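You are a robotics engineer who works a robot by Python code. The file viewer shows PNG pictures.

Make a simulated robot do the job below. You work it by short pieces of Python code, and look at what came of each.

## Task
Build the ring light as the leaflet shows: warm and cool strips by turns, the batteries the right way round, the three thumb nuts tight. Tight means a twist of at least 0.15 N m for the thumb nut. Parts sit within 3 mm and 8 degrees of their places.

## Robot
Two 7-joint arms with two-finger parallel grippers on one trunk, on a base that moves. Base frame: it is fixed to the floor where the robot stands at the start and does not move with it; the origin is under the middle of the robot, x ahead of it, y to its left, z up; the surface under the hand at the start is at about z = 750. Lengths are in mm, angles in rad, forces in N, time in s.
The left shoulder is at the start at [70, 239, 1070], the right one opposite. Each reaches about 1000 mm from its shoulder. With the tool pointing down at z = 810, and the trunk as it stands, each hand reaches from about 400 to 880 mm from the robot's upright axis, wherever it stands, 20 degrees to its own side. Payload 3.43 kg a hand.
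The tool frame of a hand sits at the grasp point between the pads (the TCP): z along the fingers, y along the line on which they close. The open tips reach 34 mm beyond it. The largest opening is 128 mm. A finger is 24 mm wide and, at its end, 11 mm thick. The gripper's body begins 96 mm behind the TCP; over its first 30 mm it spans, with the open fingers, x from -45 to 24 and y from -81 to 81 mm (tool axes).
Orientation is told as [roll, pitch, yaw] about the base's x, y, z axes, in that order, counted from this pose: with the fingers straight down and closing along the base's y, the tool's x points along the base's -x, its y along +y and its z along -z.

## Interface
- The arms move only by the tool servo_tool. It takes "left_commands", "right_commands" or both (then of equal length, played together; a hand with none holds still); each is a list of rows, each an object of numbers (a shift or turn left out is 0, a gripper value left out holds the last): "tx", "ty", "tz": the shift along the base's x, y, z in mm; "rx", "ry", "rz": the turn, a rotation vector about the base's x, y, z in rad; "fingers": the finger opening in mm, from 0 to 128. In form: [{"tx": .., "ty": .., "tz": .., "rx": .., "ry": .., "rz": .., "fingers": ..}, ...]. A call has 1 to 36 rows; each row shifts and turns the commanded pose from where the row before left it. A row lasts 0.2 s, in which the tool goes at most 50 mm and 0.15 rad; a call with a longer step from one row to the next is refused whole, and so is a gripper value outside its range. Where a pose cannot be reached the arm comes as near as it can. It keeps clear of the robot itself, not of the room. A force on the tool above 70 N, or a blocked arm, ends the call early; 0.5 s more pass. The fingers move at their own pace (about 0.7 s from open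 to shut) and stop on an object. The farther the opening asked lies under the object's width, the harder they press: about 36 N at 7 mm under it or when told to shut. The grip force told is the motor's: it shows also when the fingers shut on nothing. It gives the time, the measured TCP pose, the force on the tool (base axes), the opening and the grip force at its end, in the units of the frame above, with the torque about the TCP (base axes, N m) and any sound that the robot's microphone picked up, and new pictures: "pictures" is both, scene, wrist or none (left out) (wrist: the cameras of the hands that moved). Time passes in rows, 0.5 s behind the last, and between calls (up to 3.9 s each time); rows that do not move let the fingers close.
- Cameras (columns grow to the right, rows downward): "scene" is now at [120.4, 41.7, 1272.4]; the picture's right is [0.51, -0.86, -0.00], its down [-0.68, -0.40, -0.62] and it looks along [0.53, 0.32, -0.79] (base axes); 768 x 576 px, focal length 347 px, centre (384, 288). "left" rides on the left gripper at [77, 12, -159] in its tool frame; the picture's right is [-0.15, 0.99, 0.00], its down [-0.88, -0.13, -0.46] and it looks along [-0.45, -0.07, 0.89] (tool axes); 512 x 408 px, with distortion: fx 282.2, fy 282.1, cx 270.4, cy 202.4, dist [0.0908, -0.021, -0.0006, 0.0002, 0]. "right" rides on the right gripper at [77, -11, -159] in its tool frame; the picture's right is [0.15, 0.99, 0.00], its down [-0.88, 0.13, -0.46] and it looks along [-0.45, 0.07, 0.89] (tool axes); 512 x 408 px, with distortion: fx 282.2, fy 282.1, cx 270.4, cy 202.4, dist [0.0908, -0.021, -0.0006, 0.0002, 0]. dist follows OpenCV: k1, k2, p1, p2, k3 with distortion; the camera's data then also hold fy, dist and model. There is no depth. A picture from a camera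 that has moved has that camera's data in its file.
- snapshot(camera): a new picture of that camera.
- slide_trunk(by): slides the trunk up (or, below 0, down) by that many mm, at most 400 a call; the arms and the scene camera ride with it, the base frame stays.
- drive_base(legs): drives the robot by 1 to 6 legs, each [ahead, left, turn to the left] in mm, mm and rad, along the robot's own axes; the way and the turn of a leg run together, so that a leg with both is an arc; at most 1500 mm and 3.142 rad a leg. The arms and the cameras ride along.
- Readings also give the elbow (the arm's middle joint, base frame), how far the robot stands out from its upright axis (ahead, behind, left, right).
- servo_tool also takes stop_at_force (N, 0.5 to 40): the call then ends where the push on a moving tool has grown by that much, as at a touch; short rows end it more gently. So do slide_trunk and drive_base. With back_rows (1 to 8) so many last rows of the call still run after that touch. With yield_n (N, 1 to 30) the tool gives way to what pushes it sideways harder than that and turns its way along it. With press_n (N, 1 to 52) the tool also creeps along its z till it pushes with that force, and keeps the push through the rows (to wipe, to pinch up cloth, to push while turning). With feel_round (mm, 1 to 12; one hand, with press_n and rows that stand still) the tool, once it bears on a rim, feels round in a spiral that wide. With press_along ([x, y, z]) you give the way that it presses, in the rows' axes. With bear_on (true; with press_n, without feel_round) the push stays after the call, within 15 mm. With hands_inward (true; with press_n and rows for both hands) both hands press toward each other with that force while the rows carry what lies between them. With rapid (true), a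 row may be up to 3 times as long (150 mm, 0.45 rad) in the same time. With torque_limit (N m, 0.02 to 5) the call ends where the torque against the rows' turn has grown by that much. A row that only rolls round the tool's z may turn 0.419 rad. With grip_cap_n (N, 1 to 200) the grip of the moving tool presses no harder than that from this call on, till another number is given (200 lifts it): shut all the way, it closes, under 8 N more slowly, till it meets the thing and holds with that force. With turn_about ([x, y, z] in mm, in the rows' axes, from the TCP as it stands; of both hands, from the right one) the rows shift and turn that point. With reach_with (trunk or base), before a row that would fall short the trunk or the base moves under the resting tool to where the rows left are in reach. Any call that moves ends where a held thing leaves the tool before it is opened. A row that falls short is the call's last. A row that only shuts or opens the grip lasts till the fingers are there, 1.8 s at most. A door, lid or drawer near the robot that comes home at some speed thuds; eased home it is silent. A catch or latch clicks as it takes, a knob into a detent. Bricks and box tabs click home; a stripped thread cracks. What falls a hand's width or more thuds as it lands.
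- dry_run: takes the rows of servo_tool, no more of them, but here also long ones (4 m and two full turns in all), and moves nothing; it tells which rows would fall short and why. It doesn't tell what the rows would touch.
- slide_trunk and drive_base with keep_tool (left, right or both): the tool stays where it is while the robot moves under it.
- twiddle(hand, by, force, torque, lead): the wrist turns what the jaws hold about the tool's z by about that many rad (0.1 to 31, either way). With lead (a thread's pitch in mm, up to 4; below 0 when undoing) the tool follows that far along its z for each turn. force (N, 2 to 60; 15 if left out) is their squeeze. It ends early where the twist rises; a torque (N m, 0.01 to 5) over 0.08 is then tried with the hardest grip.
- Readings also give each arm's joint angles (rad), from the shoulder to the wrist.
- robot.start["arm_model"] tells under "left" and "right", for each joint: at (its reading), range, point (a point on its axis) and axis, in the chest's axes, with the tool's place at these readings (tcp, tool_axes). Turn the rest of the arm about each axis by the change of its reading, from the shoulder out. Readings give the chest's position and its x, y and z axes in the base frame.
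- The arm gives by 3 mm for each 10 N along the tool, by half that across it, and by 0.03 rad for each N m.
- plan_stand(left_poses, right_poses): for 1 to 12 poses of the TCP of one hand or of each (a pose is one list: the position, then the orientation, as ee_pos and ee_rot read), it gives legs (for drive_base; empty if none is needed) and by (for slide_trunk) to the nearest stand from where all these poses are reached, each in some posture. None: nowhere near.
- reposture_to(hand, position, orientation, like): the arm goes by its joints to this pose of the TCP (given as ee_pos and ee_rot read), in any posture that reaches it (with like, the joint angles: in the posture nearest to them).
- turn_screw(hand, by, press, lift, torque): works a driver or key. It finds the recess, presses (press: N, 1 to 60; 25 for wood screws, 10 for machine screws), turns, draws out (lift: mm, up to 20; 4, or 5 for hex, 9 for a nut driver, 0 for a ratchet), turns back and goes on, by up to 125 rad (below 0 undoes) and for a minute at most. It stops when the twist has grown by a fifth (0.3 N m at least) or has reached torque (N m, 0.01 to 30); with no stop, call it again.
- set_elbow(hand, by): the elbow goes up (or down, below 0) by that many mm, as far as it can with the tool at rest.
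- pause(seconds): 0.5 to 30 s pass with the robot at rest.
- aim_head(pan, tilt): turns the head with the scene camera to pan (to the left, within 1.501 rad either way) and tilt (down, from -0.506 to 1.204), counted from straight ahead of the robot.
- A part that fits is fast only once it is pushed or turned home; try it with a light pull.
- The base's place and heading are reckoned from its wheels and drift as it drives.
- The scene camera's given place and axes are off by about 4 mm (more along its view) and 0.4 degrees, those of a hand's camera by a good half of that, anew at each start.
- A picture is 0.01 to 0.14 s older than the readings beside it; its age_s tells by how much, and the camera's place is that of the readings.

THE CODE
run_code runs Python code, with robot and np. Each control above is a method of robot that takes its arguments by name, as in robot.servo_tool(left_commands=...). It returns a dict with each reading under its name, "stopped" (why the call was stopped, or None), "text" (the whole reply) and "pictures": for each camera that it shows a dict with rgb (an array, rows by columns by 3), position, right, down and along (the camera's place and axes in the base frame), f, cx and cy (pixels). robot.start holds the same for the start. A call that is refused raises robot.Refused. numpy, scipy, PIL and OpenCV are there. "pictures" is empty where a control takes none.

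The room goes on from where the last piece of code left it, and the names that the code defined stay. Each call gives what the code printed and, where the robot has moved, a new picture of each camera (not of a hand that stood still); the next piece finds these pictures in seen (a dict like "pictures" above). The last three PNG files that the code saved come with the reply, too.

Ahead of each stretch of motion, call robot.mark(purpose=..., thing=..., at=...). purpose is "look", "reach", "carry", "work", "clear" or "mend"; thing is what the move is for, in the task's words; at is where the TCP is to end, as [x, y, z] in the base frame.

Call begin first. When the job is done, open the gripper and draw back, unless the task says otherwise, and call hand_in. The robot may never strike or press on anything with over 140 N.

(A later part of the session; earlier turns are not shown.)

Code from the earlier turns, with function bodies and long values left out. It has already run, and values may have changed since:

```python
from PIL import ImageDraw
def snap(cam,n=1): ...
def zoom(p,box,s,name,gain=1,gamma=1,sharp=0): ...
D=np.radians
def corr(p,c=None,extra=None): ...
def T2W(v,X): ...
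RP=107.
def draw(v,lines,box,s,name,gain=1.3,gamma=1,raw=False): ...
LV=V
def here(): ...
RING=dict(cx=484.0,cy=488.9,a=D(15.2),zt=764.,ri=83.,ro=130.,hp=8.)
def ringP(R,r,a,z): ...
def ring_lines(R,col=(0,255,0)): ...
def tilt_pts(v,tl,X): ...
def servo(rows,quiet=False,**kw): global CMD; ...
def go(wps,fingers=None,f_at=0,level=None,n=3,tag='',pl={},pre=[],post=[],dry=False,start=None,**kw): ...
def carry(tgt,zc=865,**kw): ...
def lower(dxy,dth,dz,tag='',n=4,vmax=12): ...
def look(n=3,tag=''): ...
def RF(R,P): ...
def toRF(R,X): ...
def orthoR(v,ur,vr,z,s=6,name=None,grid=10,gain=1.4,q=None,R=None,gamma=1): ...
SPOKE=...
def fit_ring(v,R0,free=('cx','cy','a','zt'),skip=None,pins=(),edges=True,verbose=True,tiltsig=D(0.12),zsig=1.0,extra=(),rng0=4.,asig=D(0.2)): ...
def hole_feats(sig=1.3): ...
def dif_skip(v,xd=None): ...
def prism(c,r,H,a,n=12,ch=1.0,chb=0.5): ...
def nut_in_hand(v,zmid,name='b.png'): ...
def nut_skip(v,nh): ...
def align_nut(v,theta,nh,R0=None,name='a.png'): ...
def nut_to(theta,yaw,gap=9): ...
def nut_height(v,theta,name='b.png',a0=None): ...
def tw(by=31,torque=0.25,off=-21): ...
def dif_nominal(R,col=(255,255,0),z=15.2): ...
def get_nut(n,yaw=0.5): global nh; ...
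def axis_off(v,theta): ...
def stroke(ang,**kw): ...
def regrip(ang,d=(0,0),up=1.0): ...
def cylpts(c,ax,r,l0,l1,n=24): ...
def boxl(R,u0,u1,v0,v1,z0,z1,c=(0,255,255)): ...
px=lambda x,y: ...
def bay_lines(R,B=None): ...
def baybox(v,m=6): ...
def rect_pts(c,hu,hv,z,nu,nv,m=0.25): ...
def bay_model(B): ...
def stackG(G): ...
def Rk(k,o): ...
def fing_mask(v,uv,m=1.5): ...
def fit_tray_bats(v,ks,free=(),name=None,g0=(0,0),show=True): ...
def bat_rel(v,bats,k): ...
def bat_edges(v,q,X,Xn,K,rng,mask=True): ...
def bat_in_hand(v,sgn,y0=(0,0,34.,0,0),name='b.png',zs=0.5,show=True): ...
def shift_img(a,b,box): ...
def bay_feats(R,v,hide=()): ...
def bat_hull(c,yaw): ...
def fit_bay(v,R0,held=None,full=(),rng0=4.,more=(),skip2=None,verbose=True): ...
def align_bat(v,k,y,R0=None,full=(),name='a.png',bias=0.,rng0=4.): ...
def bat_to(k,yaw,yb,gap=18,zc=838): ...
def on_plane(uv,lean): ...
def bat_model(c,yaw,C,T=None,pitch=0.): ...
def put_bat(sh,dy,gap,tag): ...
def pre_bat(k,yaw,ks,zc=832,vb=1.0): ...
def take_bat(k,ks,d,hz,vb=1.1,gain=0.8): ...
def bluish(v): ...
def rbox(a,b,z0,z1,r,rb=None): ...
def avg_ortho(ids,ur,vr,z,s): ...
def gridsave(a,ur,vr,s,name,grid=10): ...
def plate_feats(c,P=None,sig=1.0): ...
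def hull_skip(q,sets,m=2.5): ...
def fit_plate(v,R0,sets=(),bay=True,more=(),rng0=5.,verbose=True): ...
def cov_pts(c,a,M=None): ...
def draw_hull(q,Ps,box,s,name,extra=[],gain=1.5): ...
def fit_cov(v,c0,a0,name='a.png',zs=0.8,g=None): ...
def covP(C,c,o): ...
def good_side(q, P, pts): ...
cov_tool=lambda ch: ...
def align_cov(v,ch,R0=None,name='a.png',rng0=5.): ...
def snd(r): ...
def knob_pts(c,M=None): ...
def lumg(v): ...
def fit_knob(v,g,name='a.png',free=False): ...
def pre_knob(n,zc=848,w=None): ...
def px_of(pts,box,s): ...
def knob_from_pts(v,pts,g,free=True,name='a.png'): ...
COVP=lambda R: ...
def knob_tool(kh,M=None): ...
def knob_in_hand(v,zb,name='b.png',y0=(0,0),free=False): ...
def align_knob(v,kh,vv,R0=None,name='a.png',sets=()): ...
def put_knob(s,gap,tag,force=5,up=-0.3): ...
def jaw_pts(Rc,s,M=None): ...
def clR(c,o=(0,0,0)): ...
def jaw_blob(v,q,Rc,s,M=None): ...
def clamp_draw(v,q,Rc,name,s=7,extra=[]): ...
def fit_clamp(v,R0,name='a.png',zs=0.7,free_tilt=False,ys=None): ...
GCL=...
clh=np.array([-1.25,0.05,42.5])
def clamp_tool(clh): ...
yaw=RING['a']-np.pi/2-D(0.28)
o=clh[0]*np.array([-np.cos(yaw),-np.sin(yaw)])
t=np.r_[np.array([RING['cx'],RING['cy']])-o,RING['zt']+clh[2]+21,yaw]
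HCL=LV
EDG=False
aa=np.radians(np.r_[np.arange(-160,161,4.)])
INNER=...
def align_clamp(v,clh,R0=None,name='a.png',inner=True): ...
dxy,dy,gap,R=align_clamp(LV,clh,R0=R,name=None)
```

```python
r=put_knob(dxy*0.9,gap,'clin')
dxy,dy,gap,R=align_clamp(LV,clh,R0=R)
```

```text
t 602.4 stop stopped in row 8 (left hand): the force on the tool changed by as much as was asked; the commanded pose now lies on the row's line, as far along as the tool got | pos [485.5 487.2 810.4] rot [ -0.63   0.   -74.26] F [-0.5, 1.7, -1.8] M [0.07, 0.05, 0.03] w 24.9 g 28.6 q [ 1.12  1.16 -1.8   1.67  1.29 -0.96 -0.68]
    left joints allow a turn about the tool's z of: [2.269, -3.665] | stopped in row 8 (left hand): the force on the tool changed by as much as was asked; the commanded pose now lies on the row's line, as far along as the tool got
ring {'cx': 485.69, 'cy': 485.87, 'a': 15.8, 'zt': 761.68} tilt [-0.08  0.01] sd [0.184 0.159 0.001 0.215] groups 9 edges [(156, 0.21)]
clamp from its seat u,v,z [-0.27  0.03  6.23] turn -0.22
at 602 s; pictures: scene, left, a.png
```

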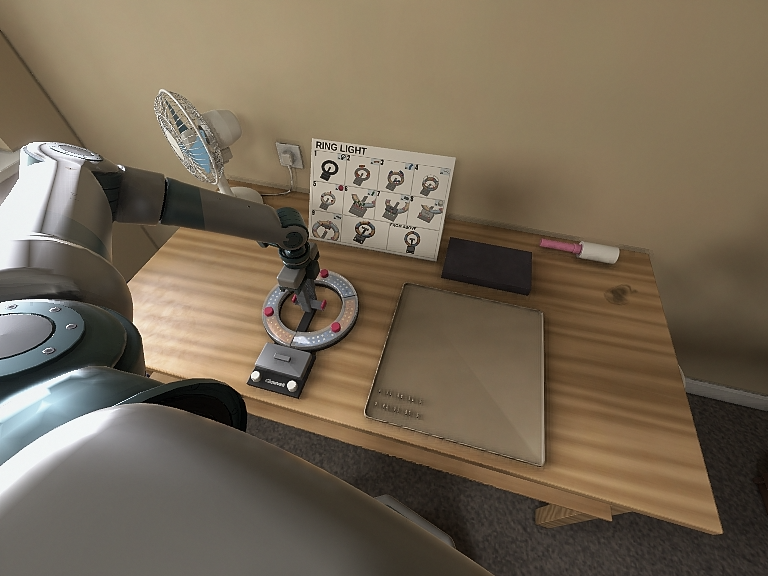

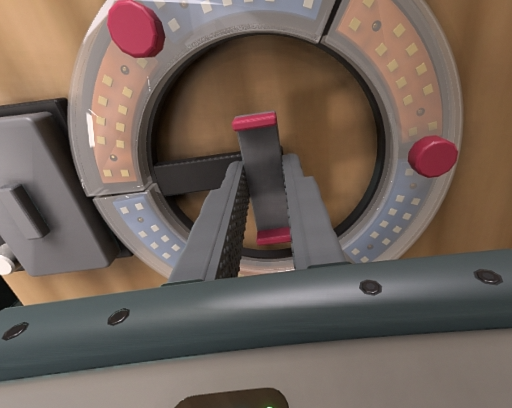

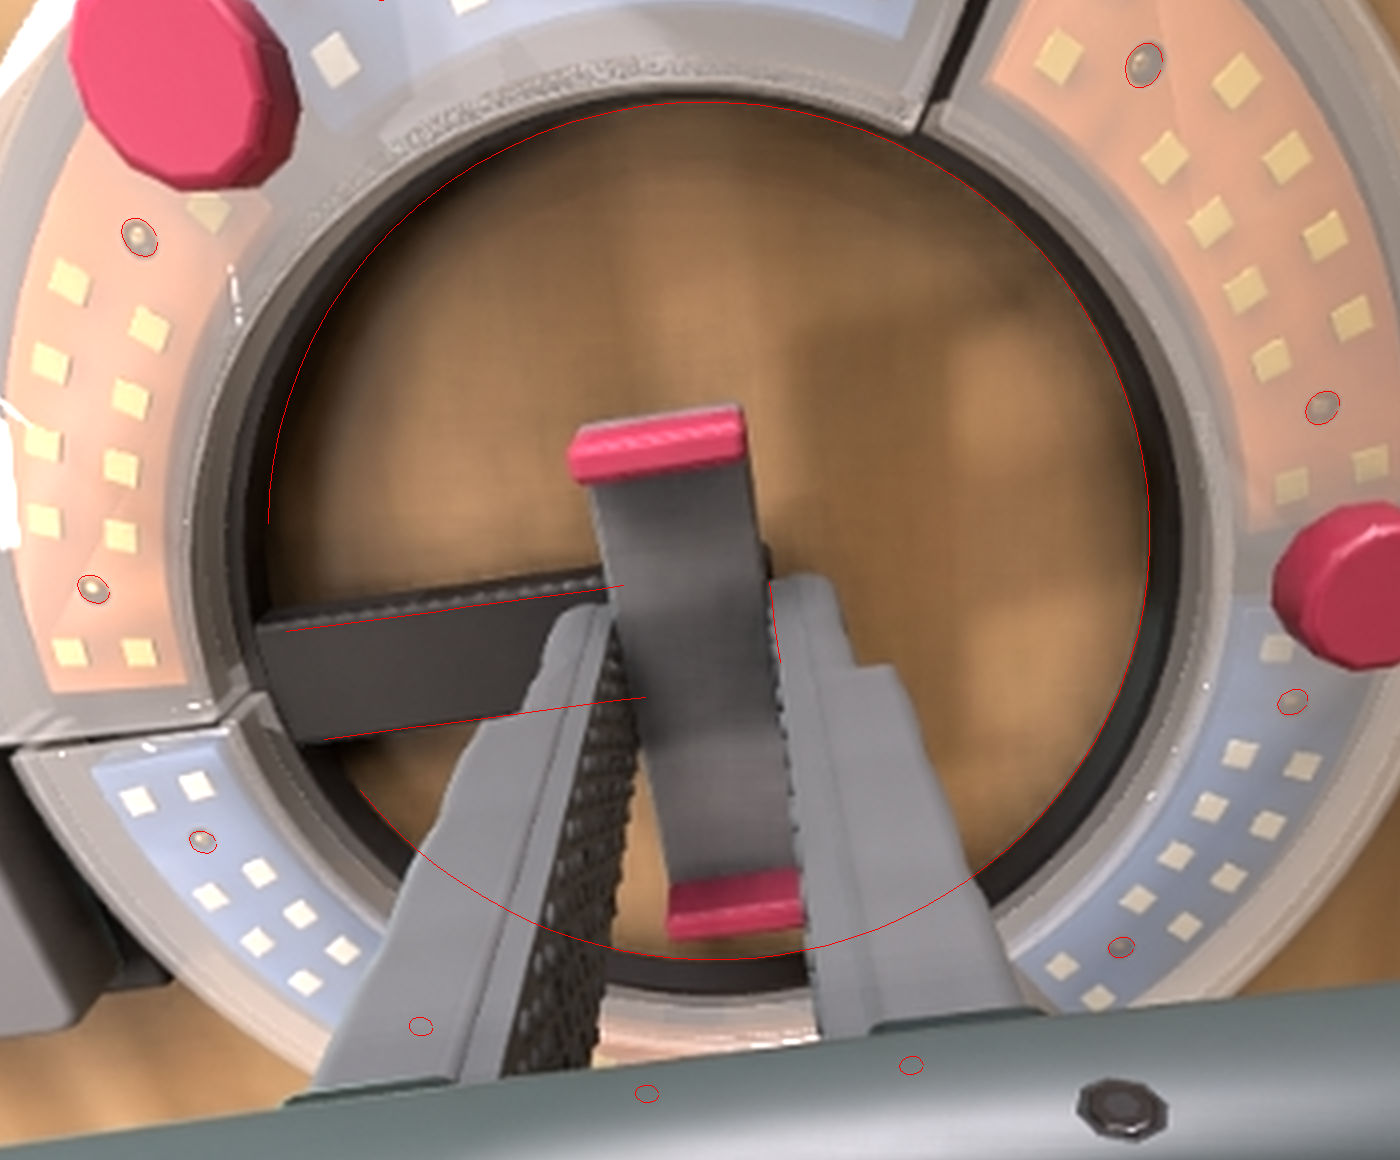

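```python
robot.mark(purpose='work',thing='phone clamp',at=[485.5,487.2,804.5])
r=servo([dict(tz=-1.5,tx=-0.05,ty=0.2)]+[dict(tz=-1.5)]*6,stop_at_force=13); look(5,'clin2')
dxy,dy,gap,R=align_clamp(LV,clh,R0=R,name=None)
for bx in((230,108,282,135),(255,226,292,248)): print(shift_img(HCL,LV,bx))
```

```text
t 604.3 stop stopped in row 7 (left hand): the force on the tool changed by as much as was asked; the commanded pose now lies on the row's line, as far along as the tool got | pos [487.1 486.1 808.9] rot [ -0.63   0.   -74.26] F [-1.5, 2.3, -1.7] M [0.08, 0.05, -0.03] w 24.9 g 28.6 q [ 1.11  1.16 -1.79  1.66  1.29 -0.96 -0.68]
    left joints allow a turn about the tool's z of: [2.269, -3.665] | stopped in row 7 (left hand): the force on the tool changed by as much as was asked; the commanded pose now lies on the row's line, as far along as the tool got
ring {'cx': 487.34, 'cy': 484.8, 'a': 15.81, 'zt': 762.63} tilt [-0.06  0.02] sd [0.181 0.147 0.001 0.21 ] groups 9 edges [(157, 0.21)]
clamp from its seat u,v,z [-0.32  0.03  3.77] turn -0.21
[ 0.003  0.121  1.045 -0.404]
[-0.     0.438  0.933 -1.239]
at 604 s; pictures: scene
```

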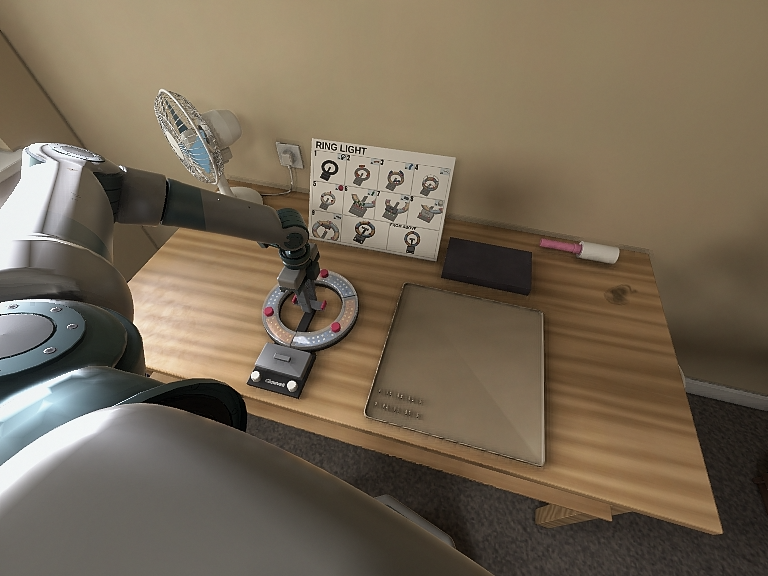

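```python
r=servo([dict(tz=-1.5,tx=-0.15,ty=0.25,fingers=0)]+[dict(tz=-1.5)]*7,stop_at_force=25,grip_cap_n=45); look(5,'clin3'); print(snd(r))
dxy,dy,gap,R=align_clamp(LV,clh,R0=R,name=None)
for bx in((230,108,282,135),(255,226,292,248)): print(shift_img(HCL,LV,bx))
```

```text
t 606.1 stop None | pos [486.3 486.7 804.3] rot [ -0.4   -0.06 -74.03] F [-3.0, 4.3, 18.8] M [0.17, 0.16, 0.0] w 24.8 g 35.5 q [ 1.1   1.15 -1.79  1.65  1.29 -0.95 -0.69]
    left joints allow a turn about the tool's z of: [2.269, -3.665] | heard: snap
['heard: snap']
ring {'cx': 486.68, 'cy': 485.38, 'a': 15.94, 'zt': 762.16} tilt [-0.1   0.04] sd [0.182 0.156 0.001 0.207] groups 9 edges [(156, 0.21)]
clamp from its seat u,v,z [-0.3   0.02 -0.36] turn -0.32
[0.056 0.191 1.04  1.927]
[0.078 0.082 0.773 8.411]
at 606 s; pictures: scene, left
```

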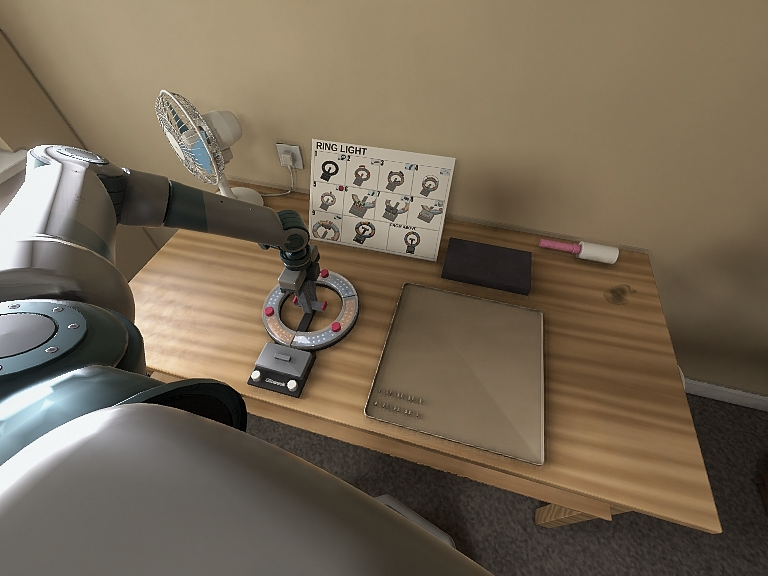

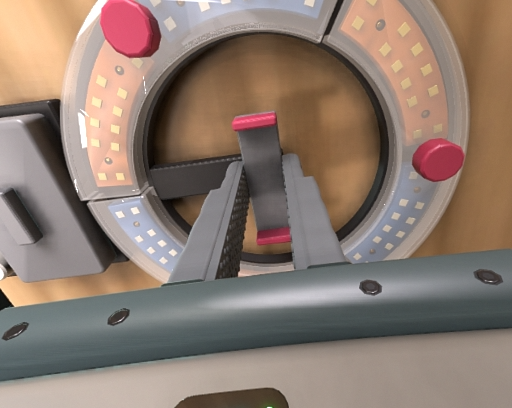

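```python
robot.mark(purpose='clear',thing='phone clamp',at=[440,470,990])
servo([dict(tz=5.,tx=-0.3,ty=0.4),dict(fingers=45)]); look(3,'relCl')
h=here()
go([[h[0],h[1],880,h[3]],[440,470,990,h[3]]],fingers=128,f_at=2,pl=dict(acc=2.5),post=[dict(tz=0)],n=10,tag='final'); FIN=LV
zoom(LV,(70,20,450,290),3.6,'a.png',1.25)
```

```text
t 607.3 stop None | pos [486.2 486.9 800. ] rot [ -0.4   -0.06 -74.03] F [-0.1, -0.5, -0.4] M [0.0, 0.0, -0.01] w 44.6 g 0.0 q [ 1.09  1.15 -1.79  1.65  1.28 -0.95 -0.68]
    left joints allow a turn about the tool's z of: [2.269, -3.665]
t 609.2 stop None | pos [441.2 469.4 992.8] rot [ -0.23  -0.17 -74.14] F [-0.3, 0.1, -0.3] M [0.0, 0.0, -0.01] w 127.8 g 0.1 q [ 1.32  1.4  -1.62  2.09  1.39 -1.33 -0.59]
    left joints allow a turn about the tool's z of: [2.269, -3.491]
  err [ 1.2 -0.6  2.8] -0.11 rows 8 tilt [-0.23  0.17]
at 609 s; pictures: scene, left, a.png
```

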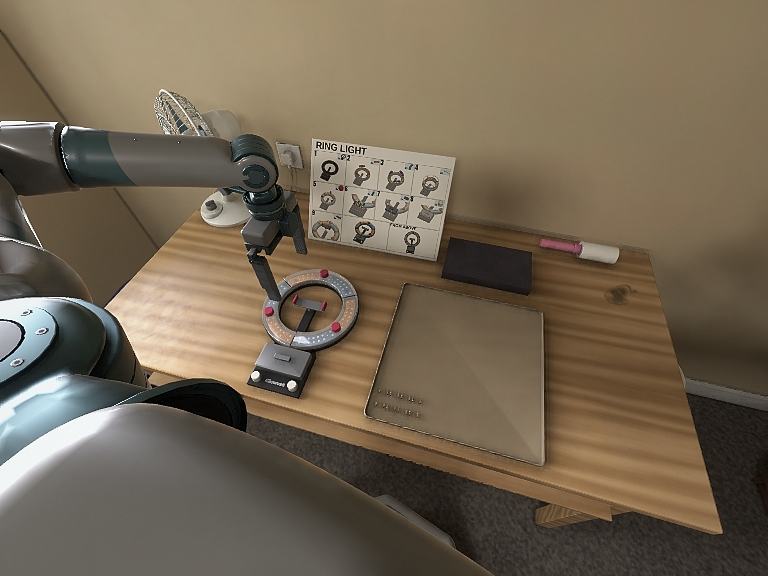

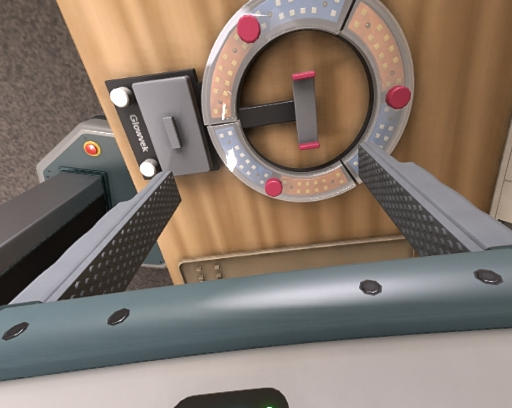

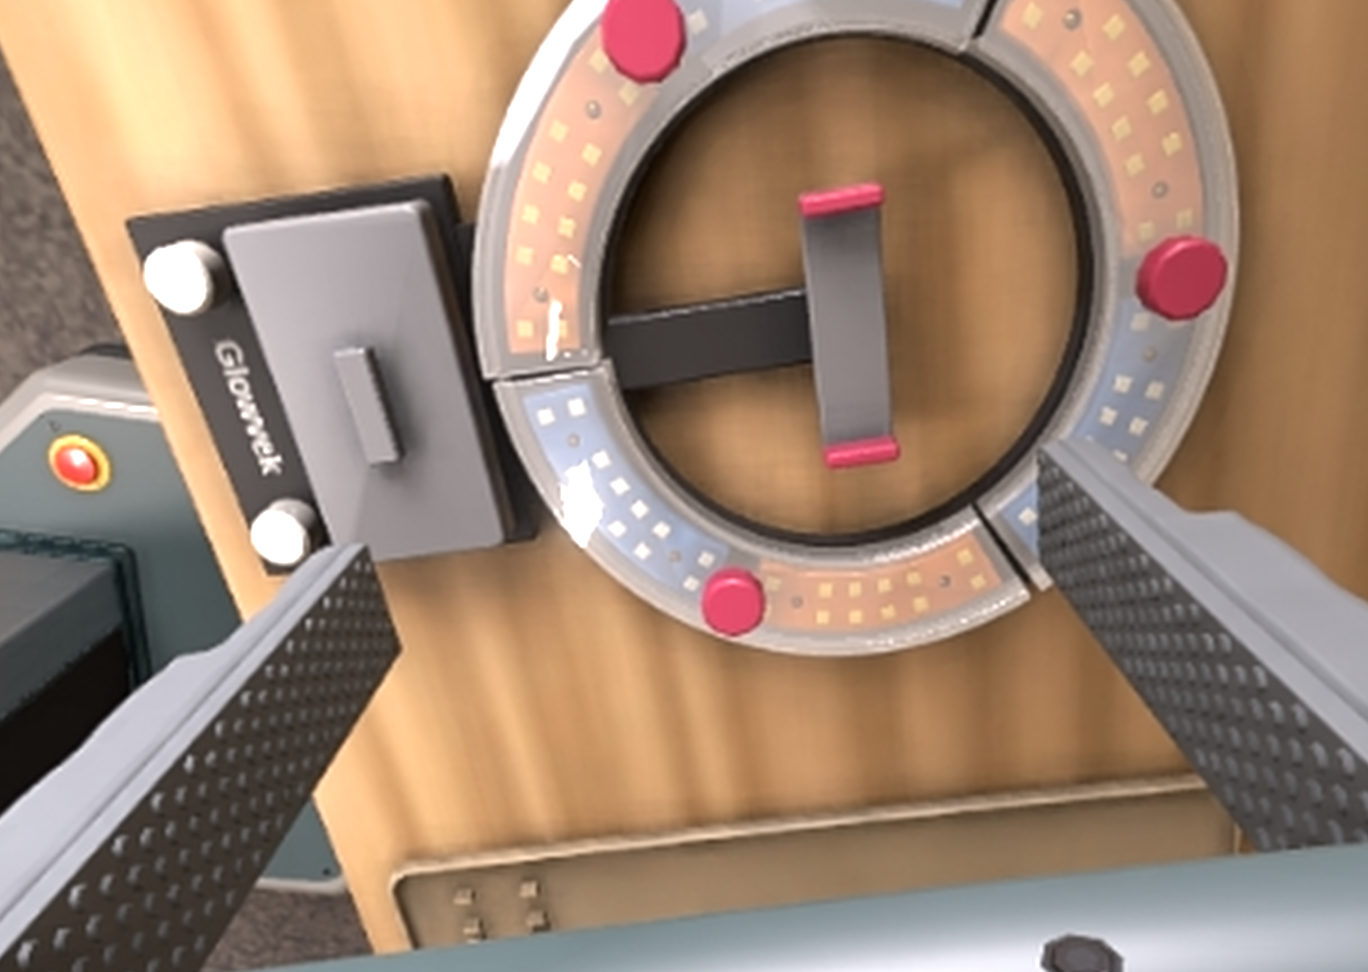

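```python
v=FIN; R0=dict(RING,cx=486.,cy=485.8,a=D(15.85),zt=761.8)
sk=hull_skip(corr(v),[COVP(R0),RF(R0,rbox(14,45,12,32,2))])
R,q,tl=fit_ring(v,R0,skip=sk,extra=SPOKE+hole_feats()+INNER+plate_feats(toRF(R0,corr(v)['position'])),edges=False,rng0=3.)
Rcl=fit_clamp(v,dict(cx=R['cx'],cy=R['cy'],zt=R['zt'],a=R['a']),name=None,zs=1.5); print('clamp in ring frame',toRF(R,[Rcl['cx'],Rcl['cy'],Rcl['zt']]).round(2),np.degrees(Rcl['a']-R['a']).round(2))
Ps=[COVP(R),jaw_pts(R,1),jaw_pts(R,-1)]+[RF(R,prism([-221,s*46.1,17],10.4,17,0,n=24,ch=1.7)) for s in(1,-1)]+[prism(ringP(R,RP,D(t),R['zt']+22.5+6.65),12.0,13.3,0) for t in(0,120,240)]
draw_hull(q,Ps,(90,0,430,215),4,'a.png',gain=1.2)
I=orthoR(v,(-140,140),(-140,140),16,4.5,None,grid=0,gain=1.2); dr=ImageDraw.Draw(I); P2=lambda u,w:((140-w)*4.5,(140-u)*4.5)
for t in(60,180,300): dr.line([P2(70*np.cos(D(t)),70*np.sin(D(t))),P2(139*np.cos(D(t)),139*np.sin(D(t)))],fill=(0,255,0))
for r_ in(84.5,129.5): dr.ellipse([P2(r_,r_),P2(-r_,-r_)],outline=(0,255,0))
I.save('b.png')
SF=snap('scene',6); zoom(SF,(140,80,680,480),2.4,'c.png',1.2)
```

```text
ring {'cx': 486.12, 'cy': 486.69, 'a': 15.88, 'zt': 762.47} tilt [-0.03  0.02] sd [0.513 0.518 0.001 0.381] groups 15 edges [(263, 0.12)]
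clamp [485.96 486.68 761.84] 15.87 [38, 34] 0.13 in tool [  5.08  48.7  230.76] turn to tool 0.01
clamp in ring frame [-0.15  0.03 -0.63] -0.01
at 609 s; pictures: a.png, b.png, c.png
```

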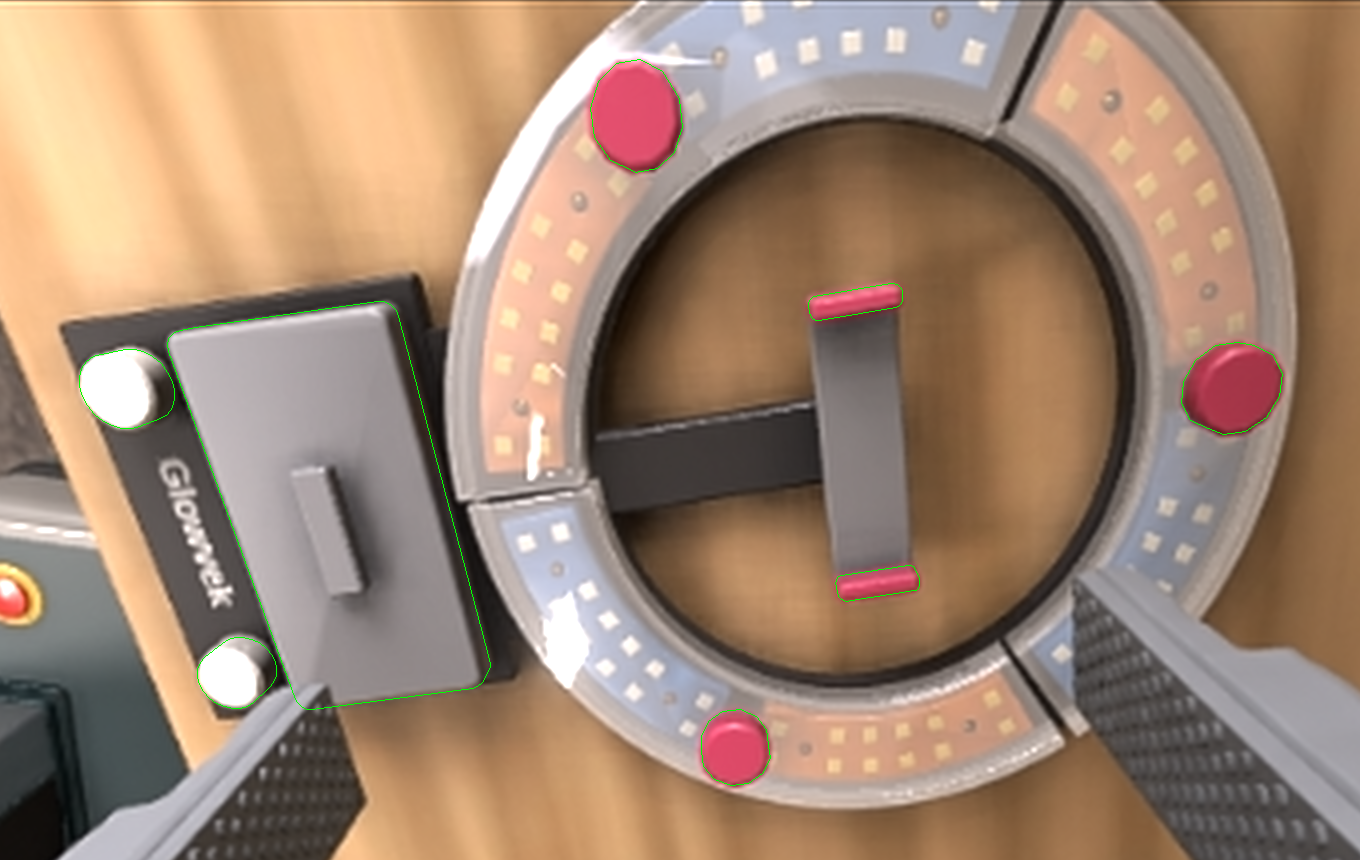

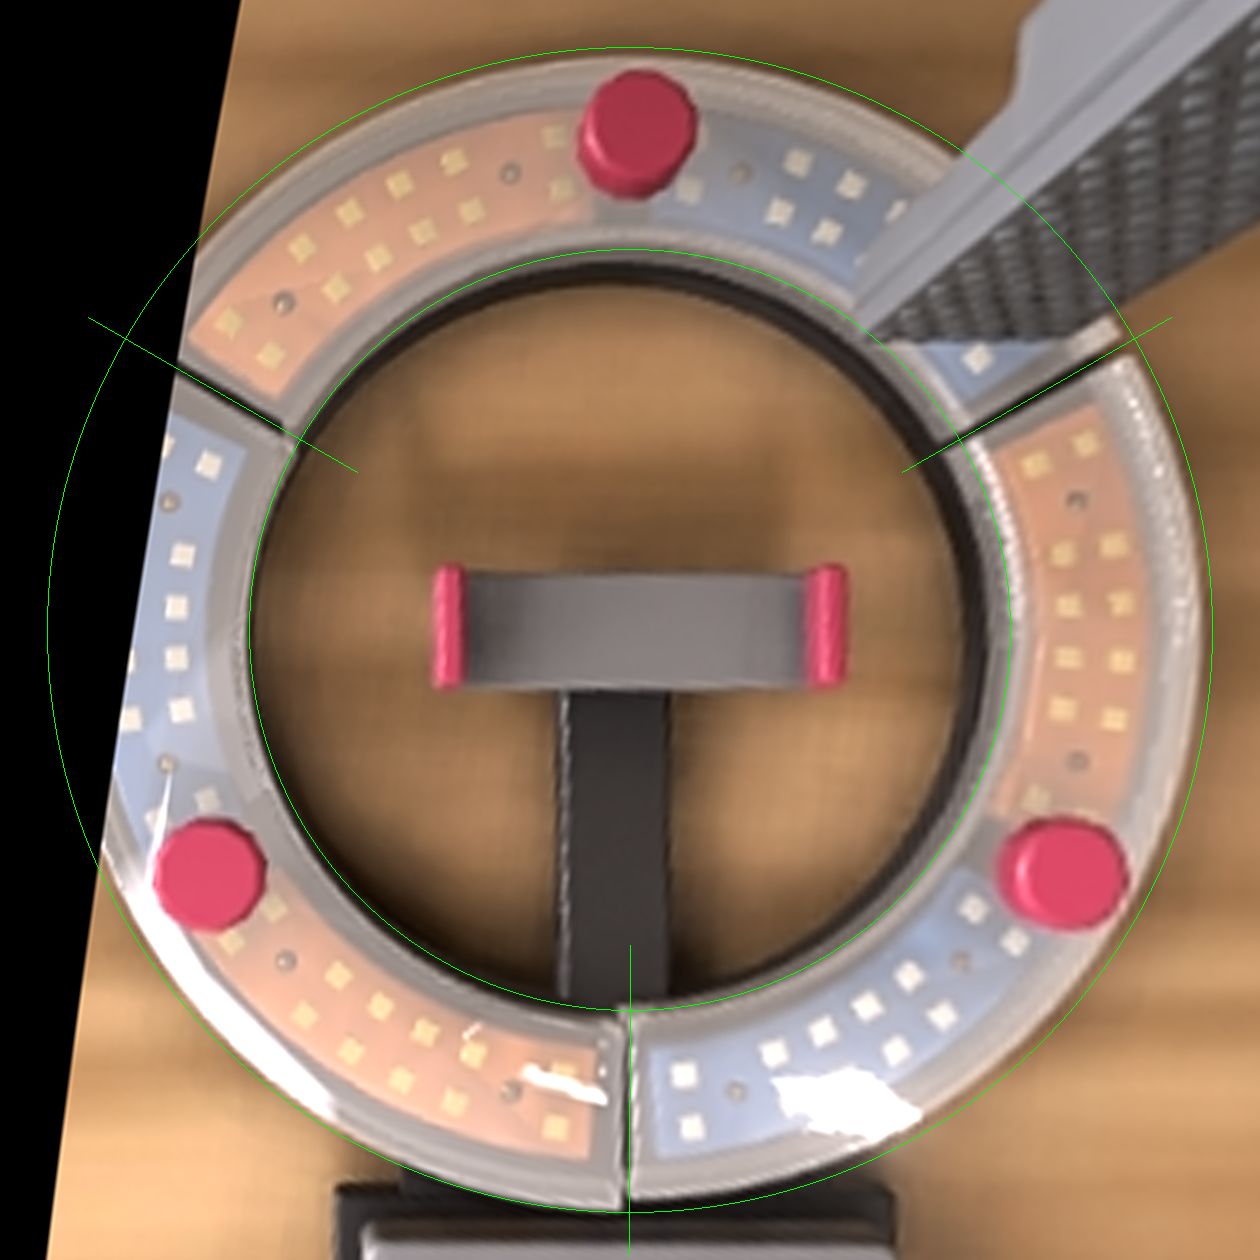

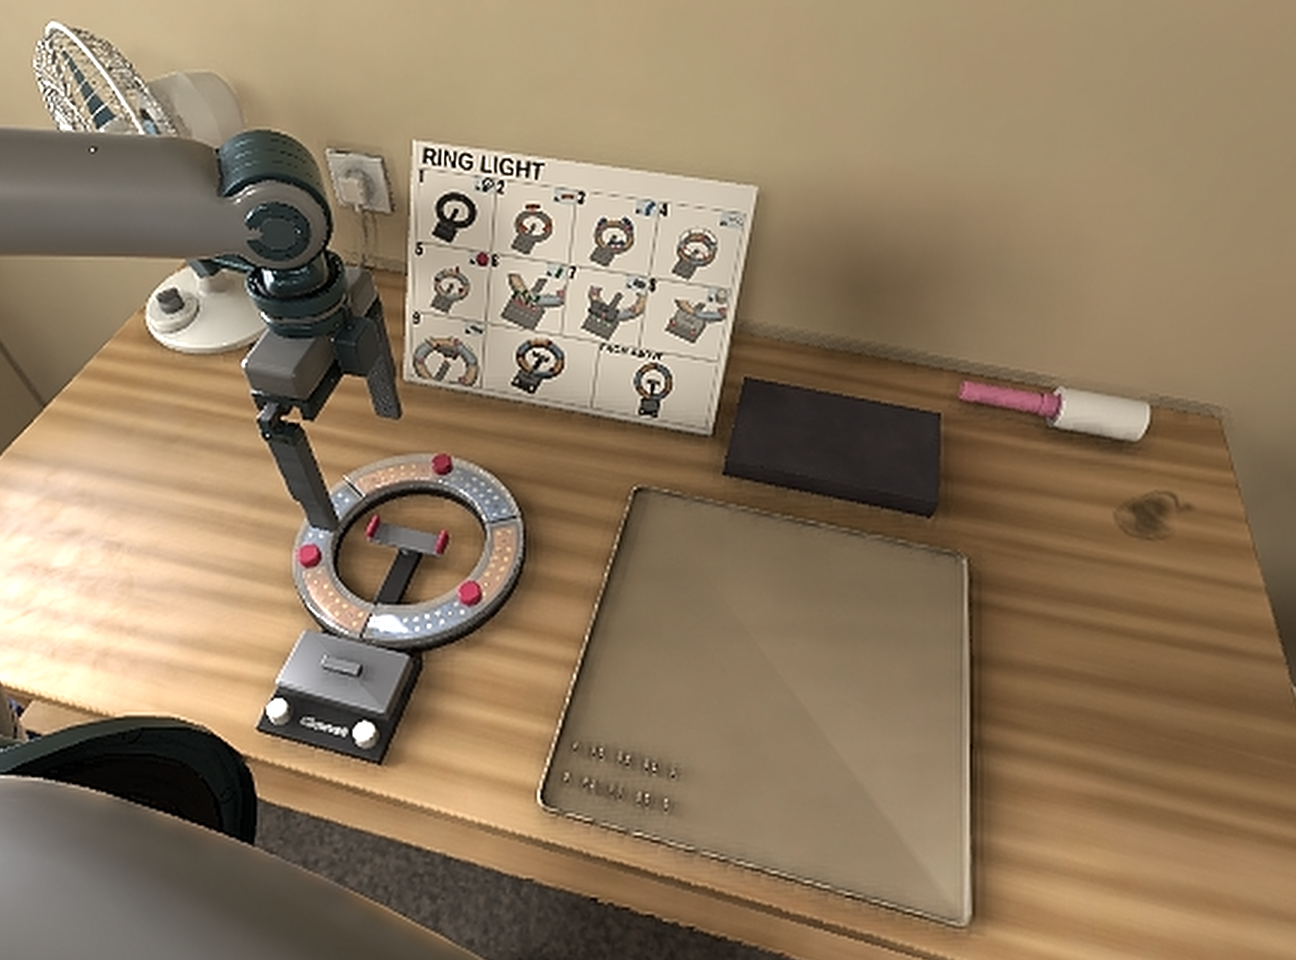

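Request:
hand_in()

```text
Handed in.
```

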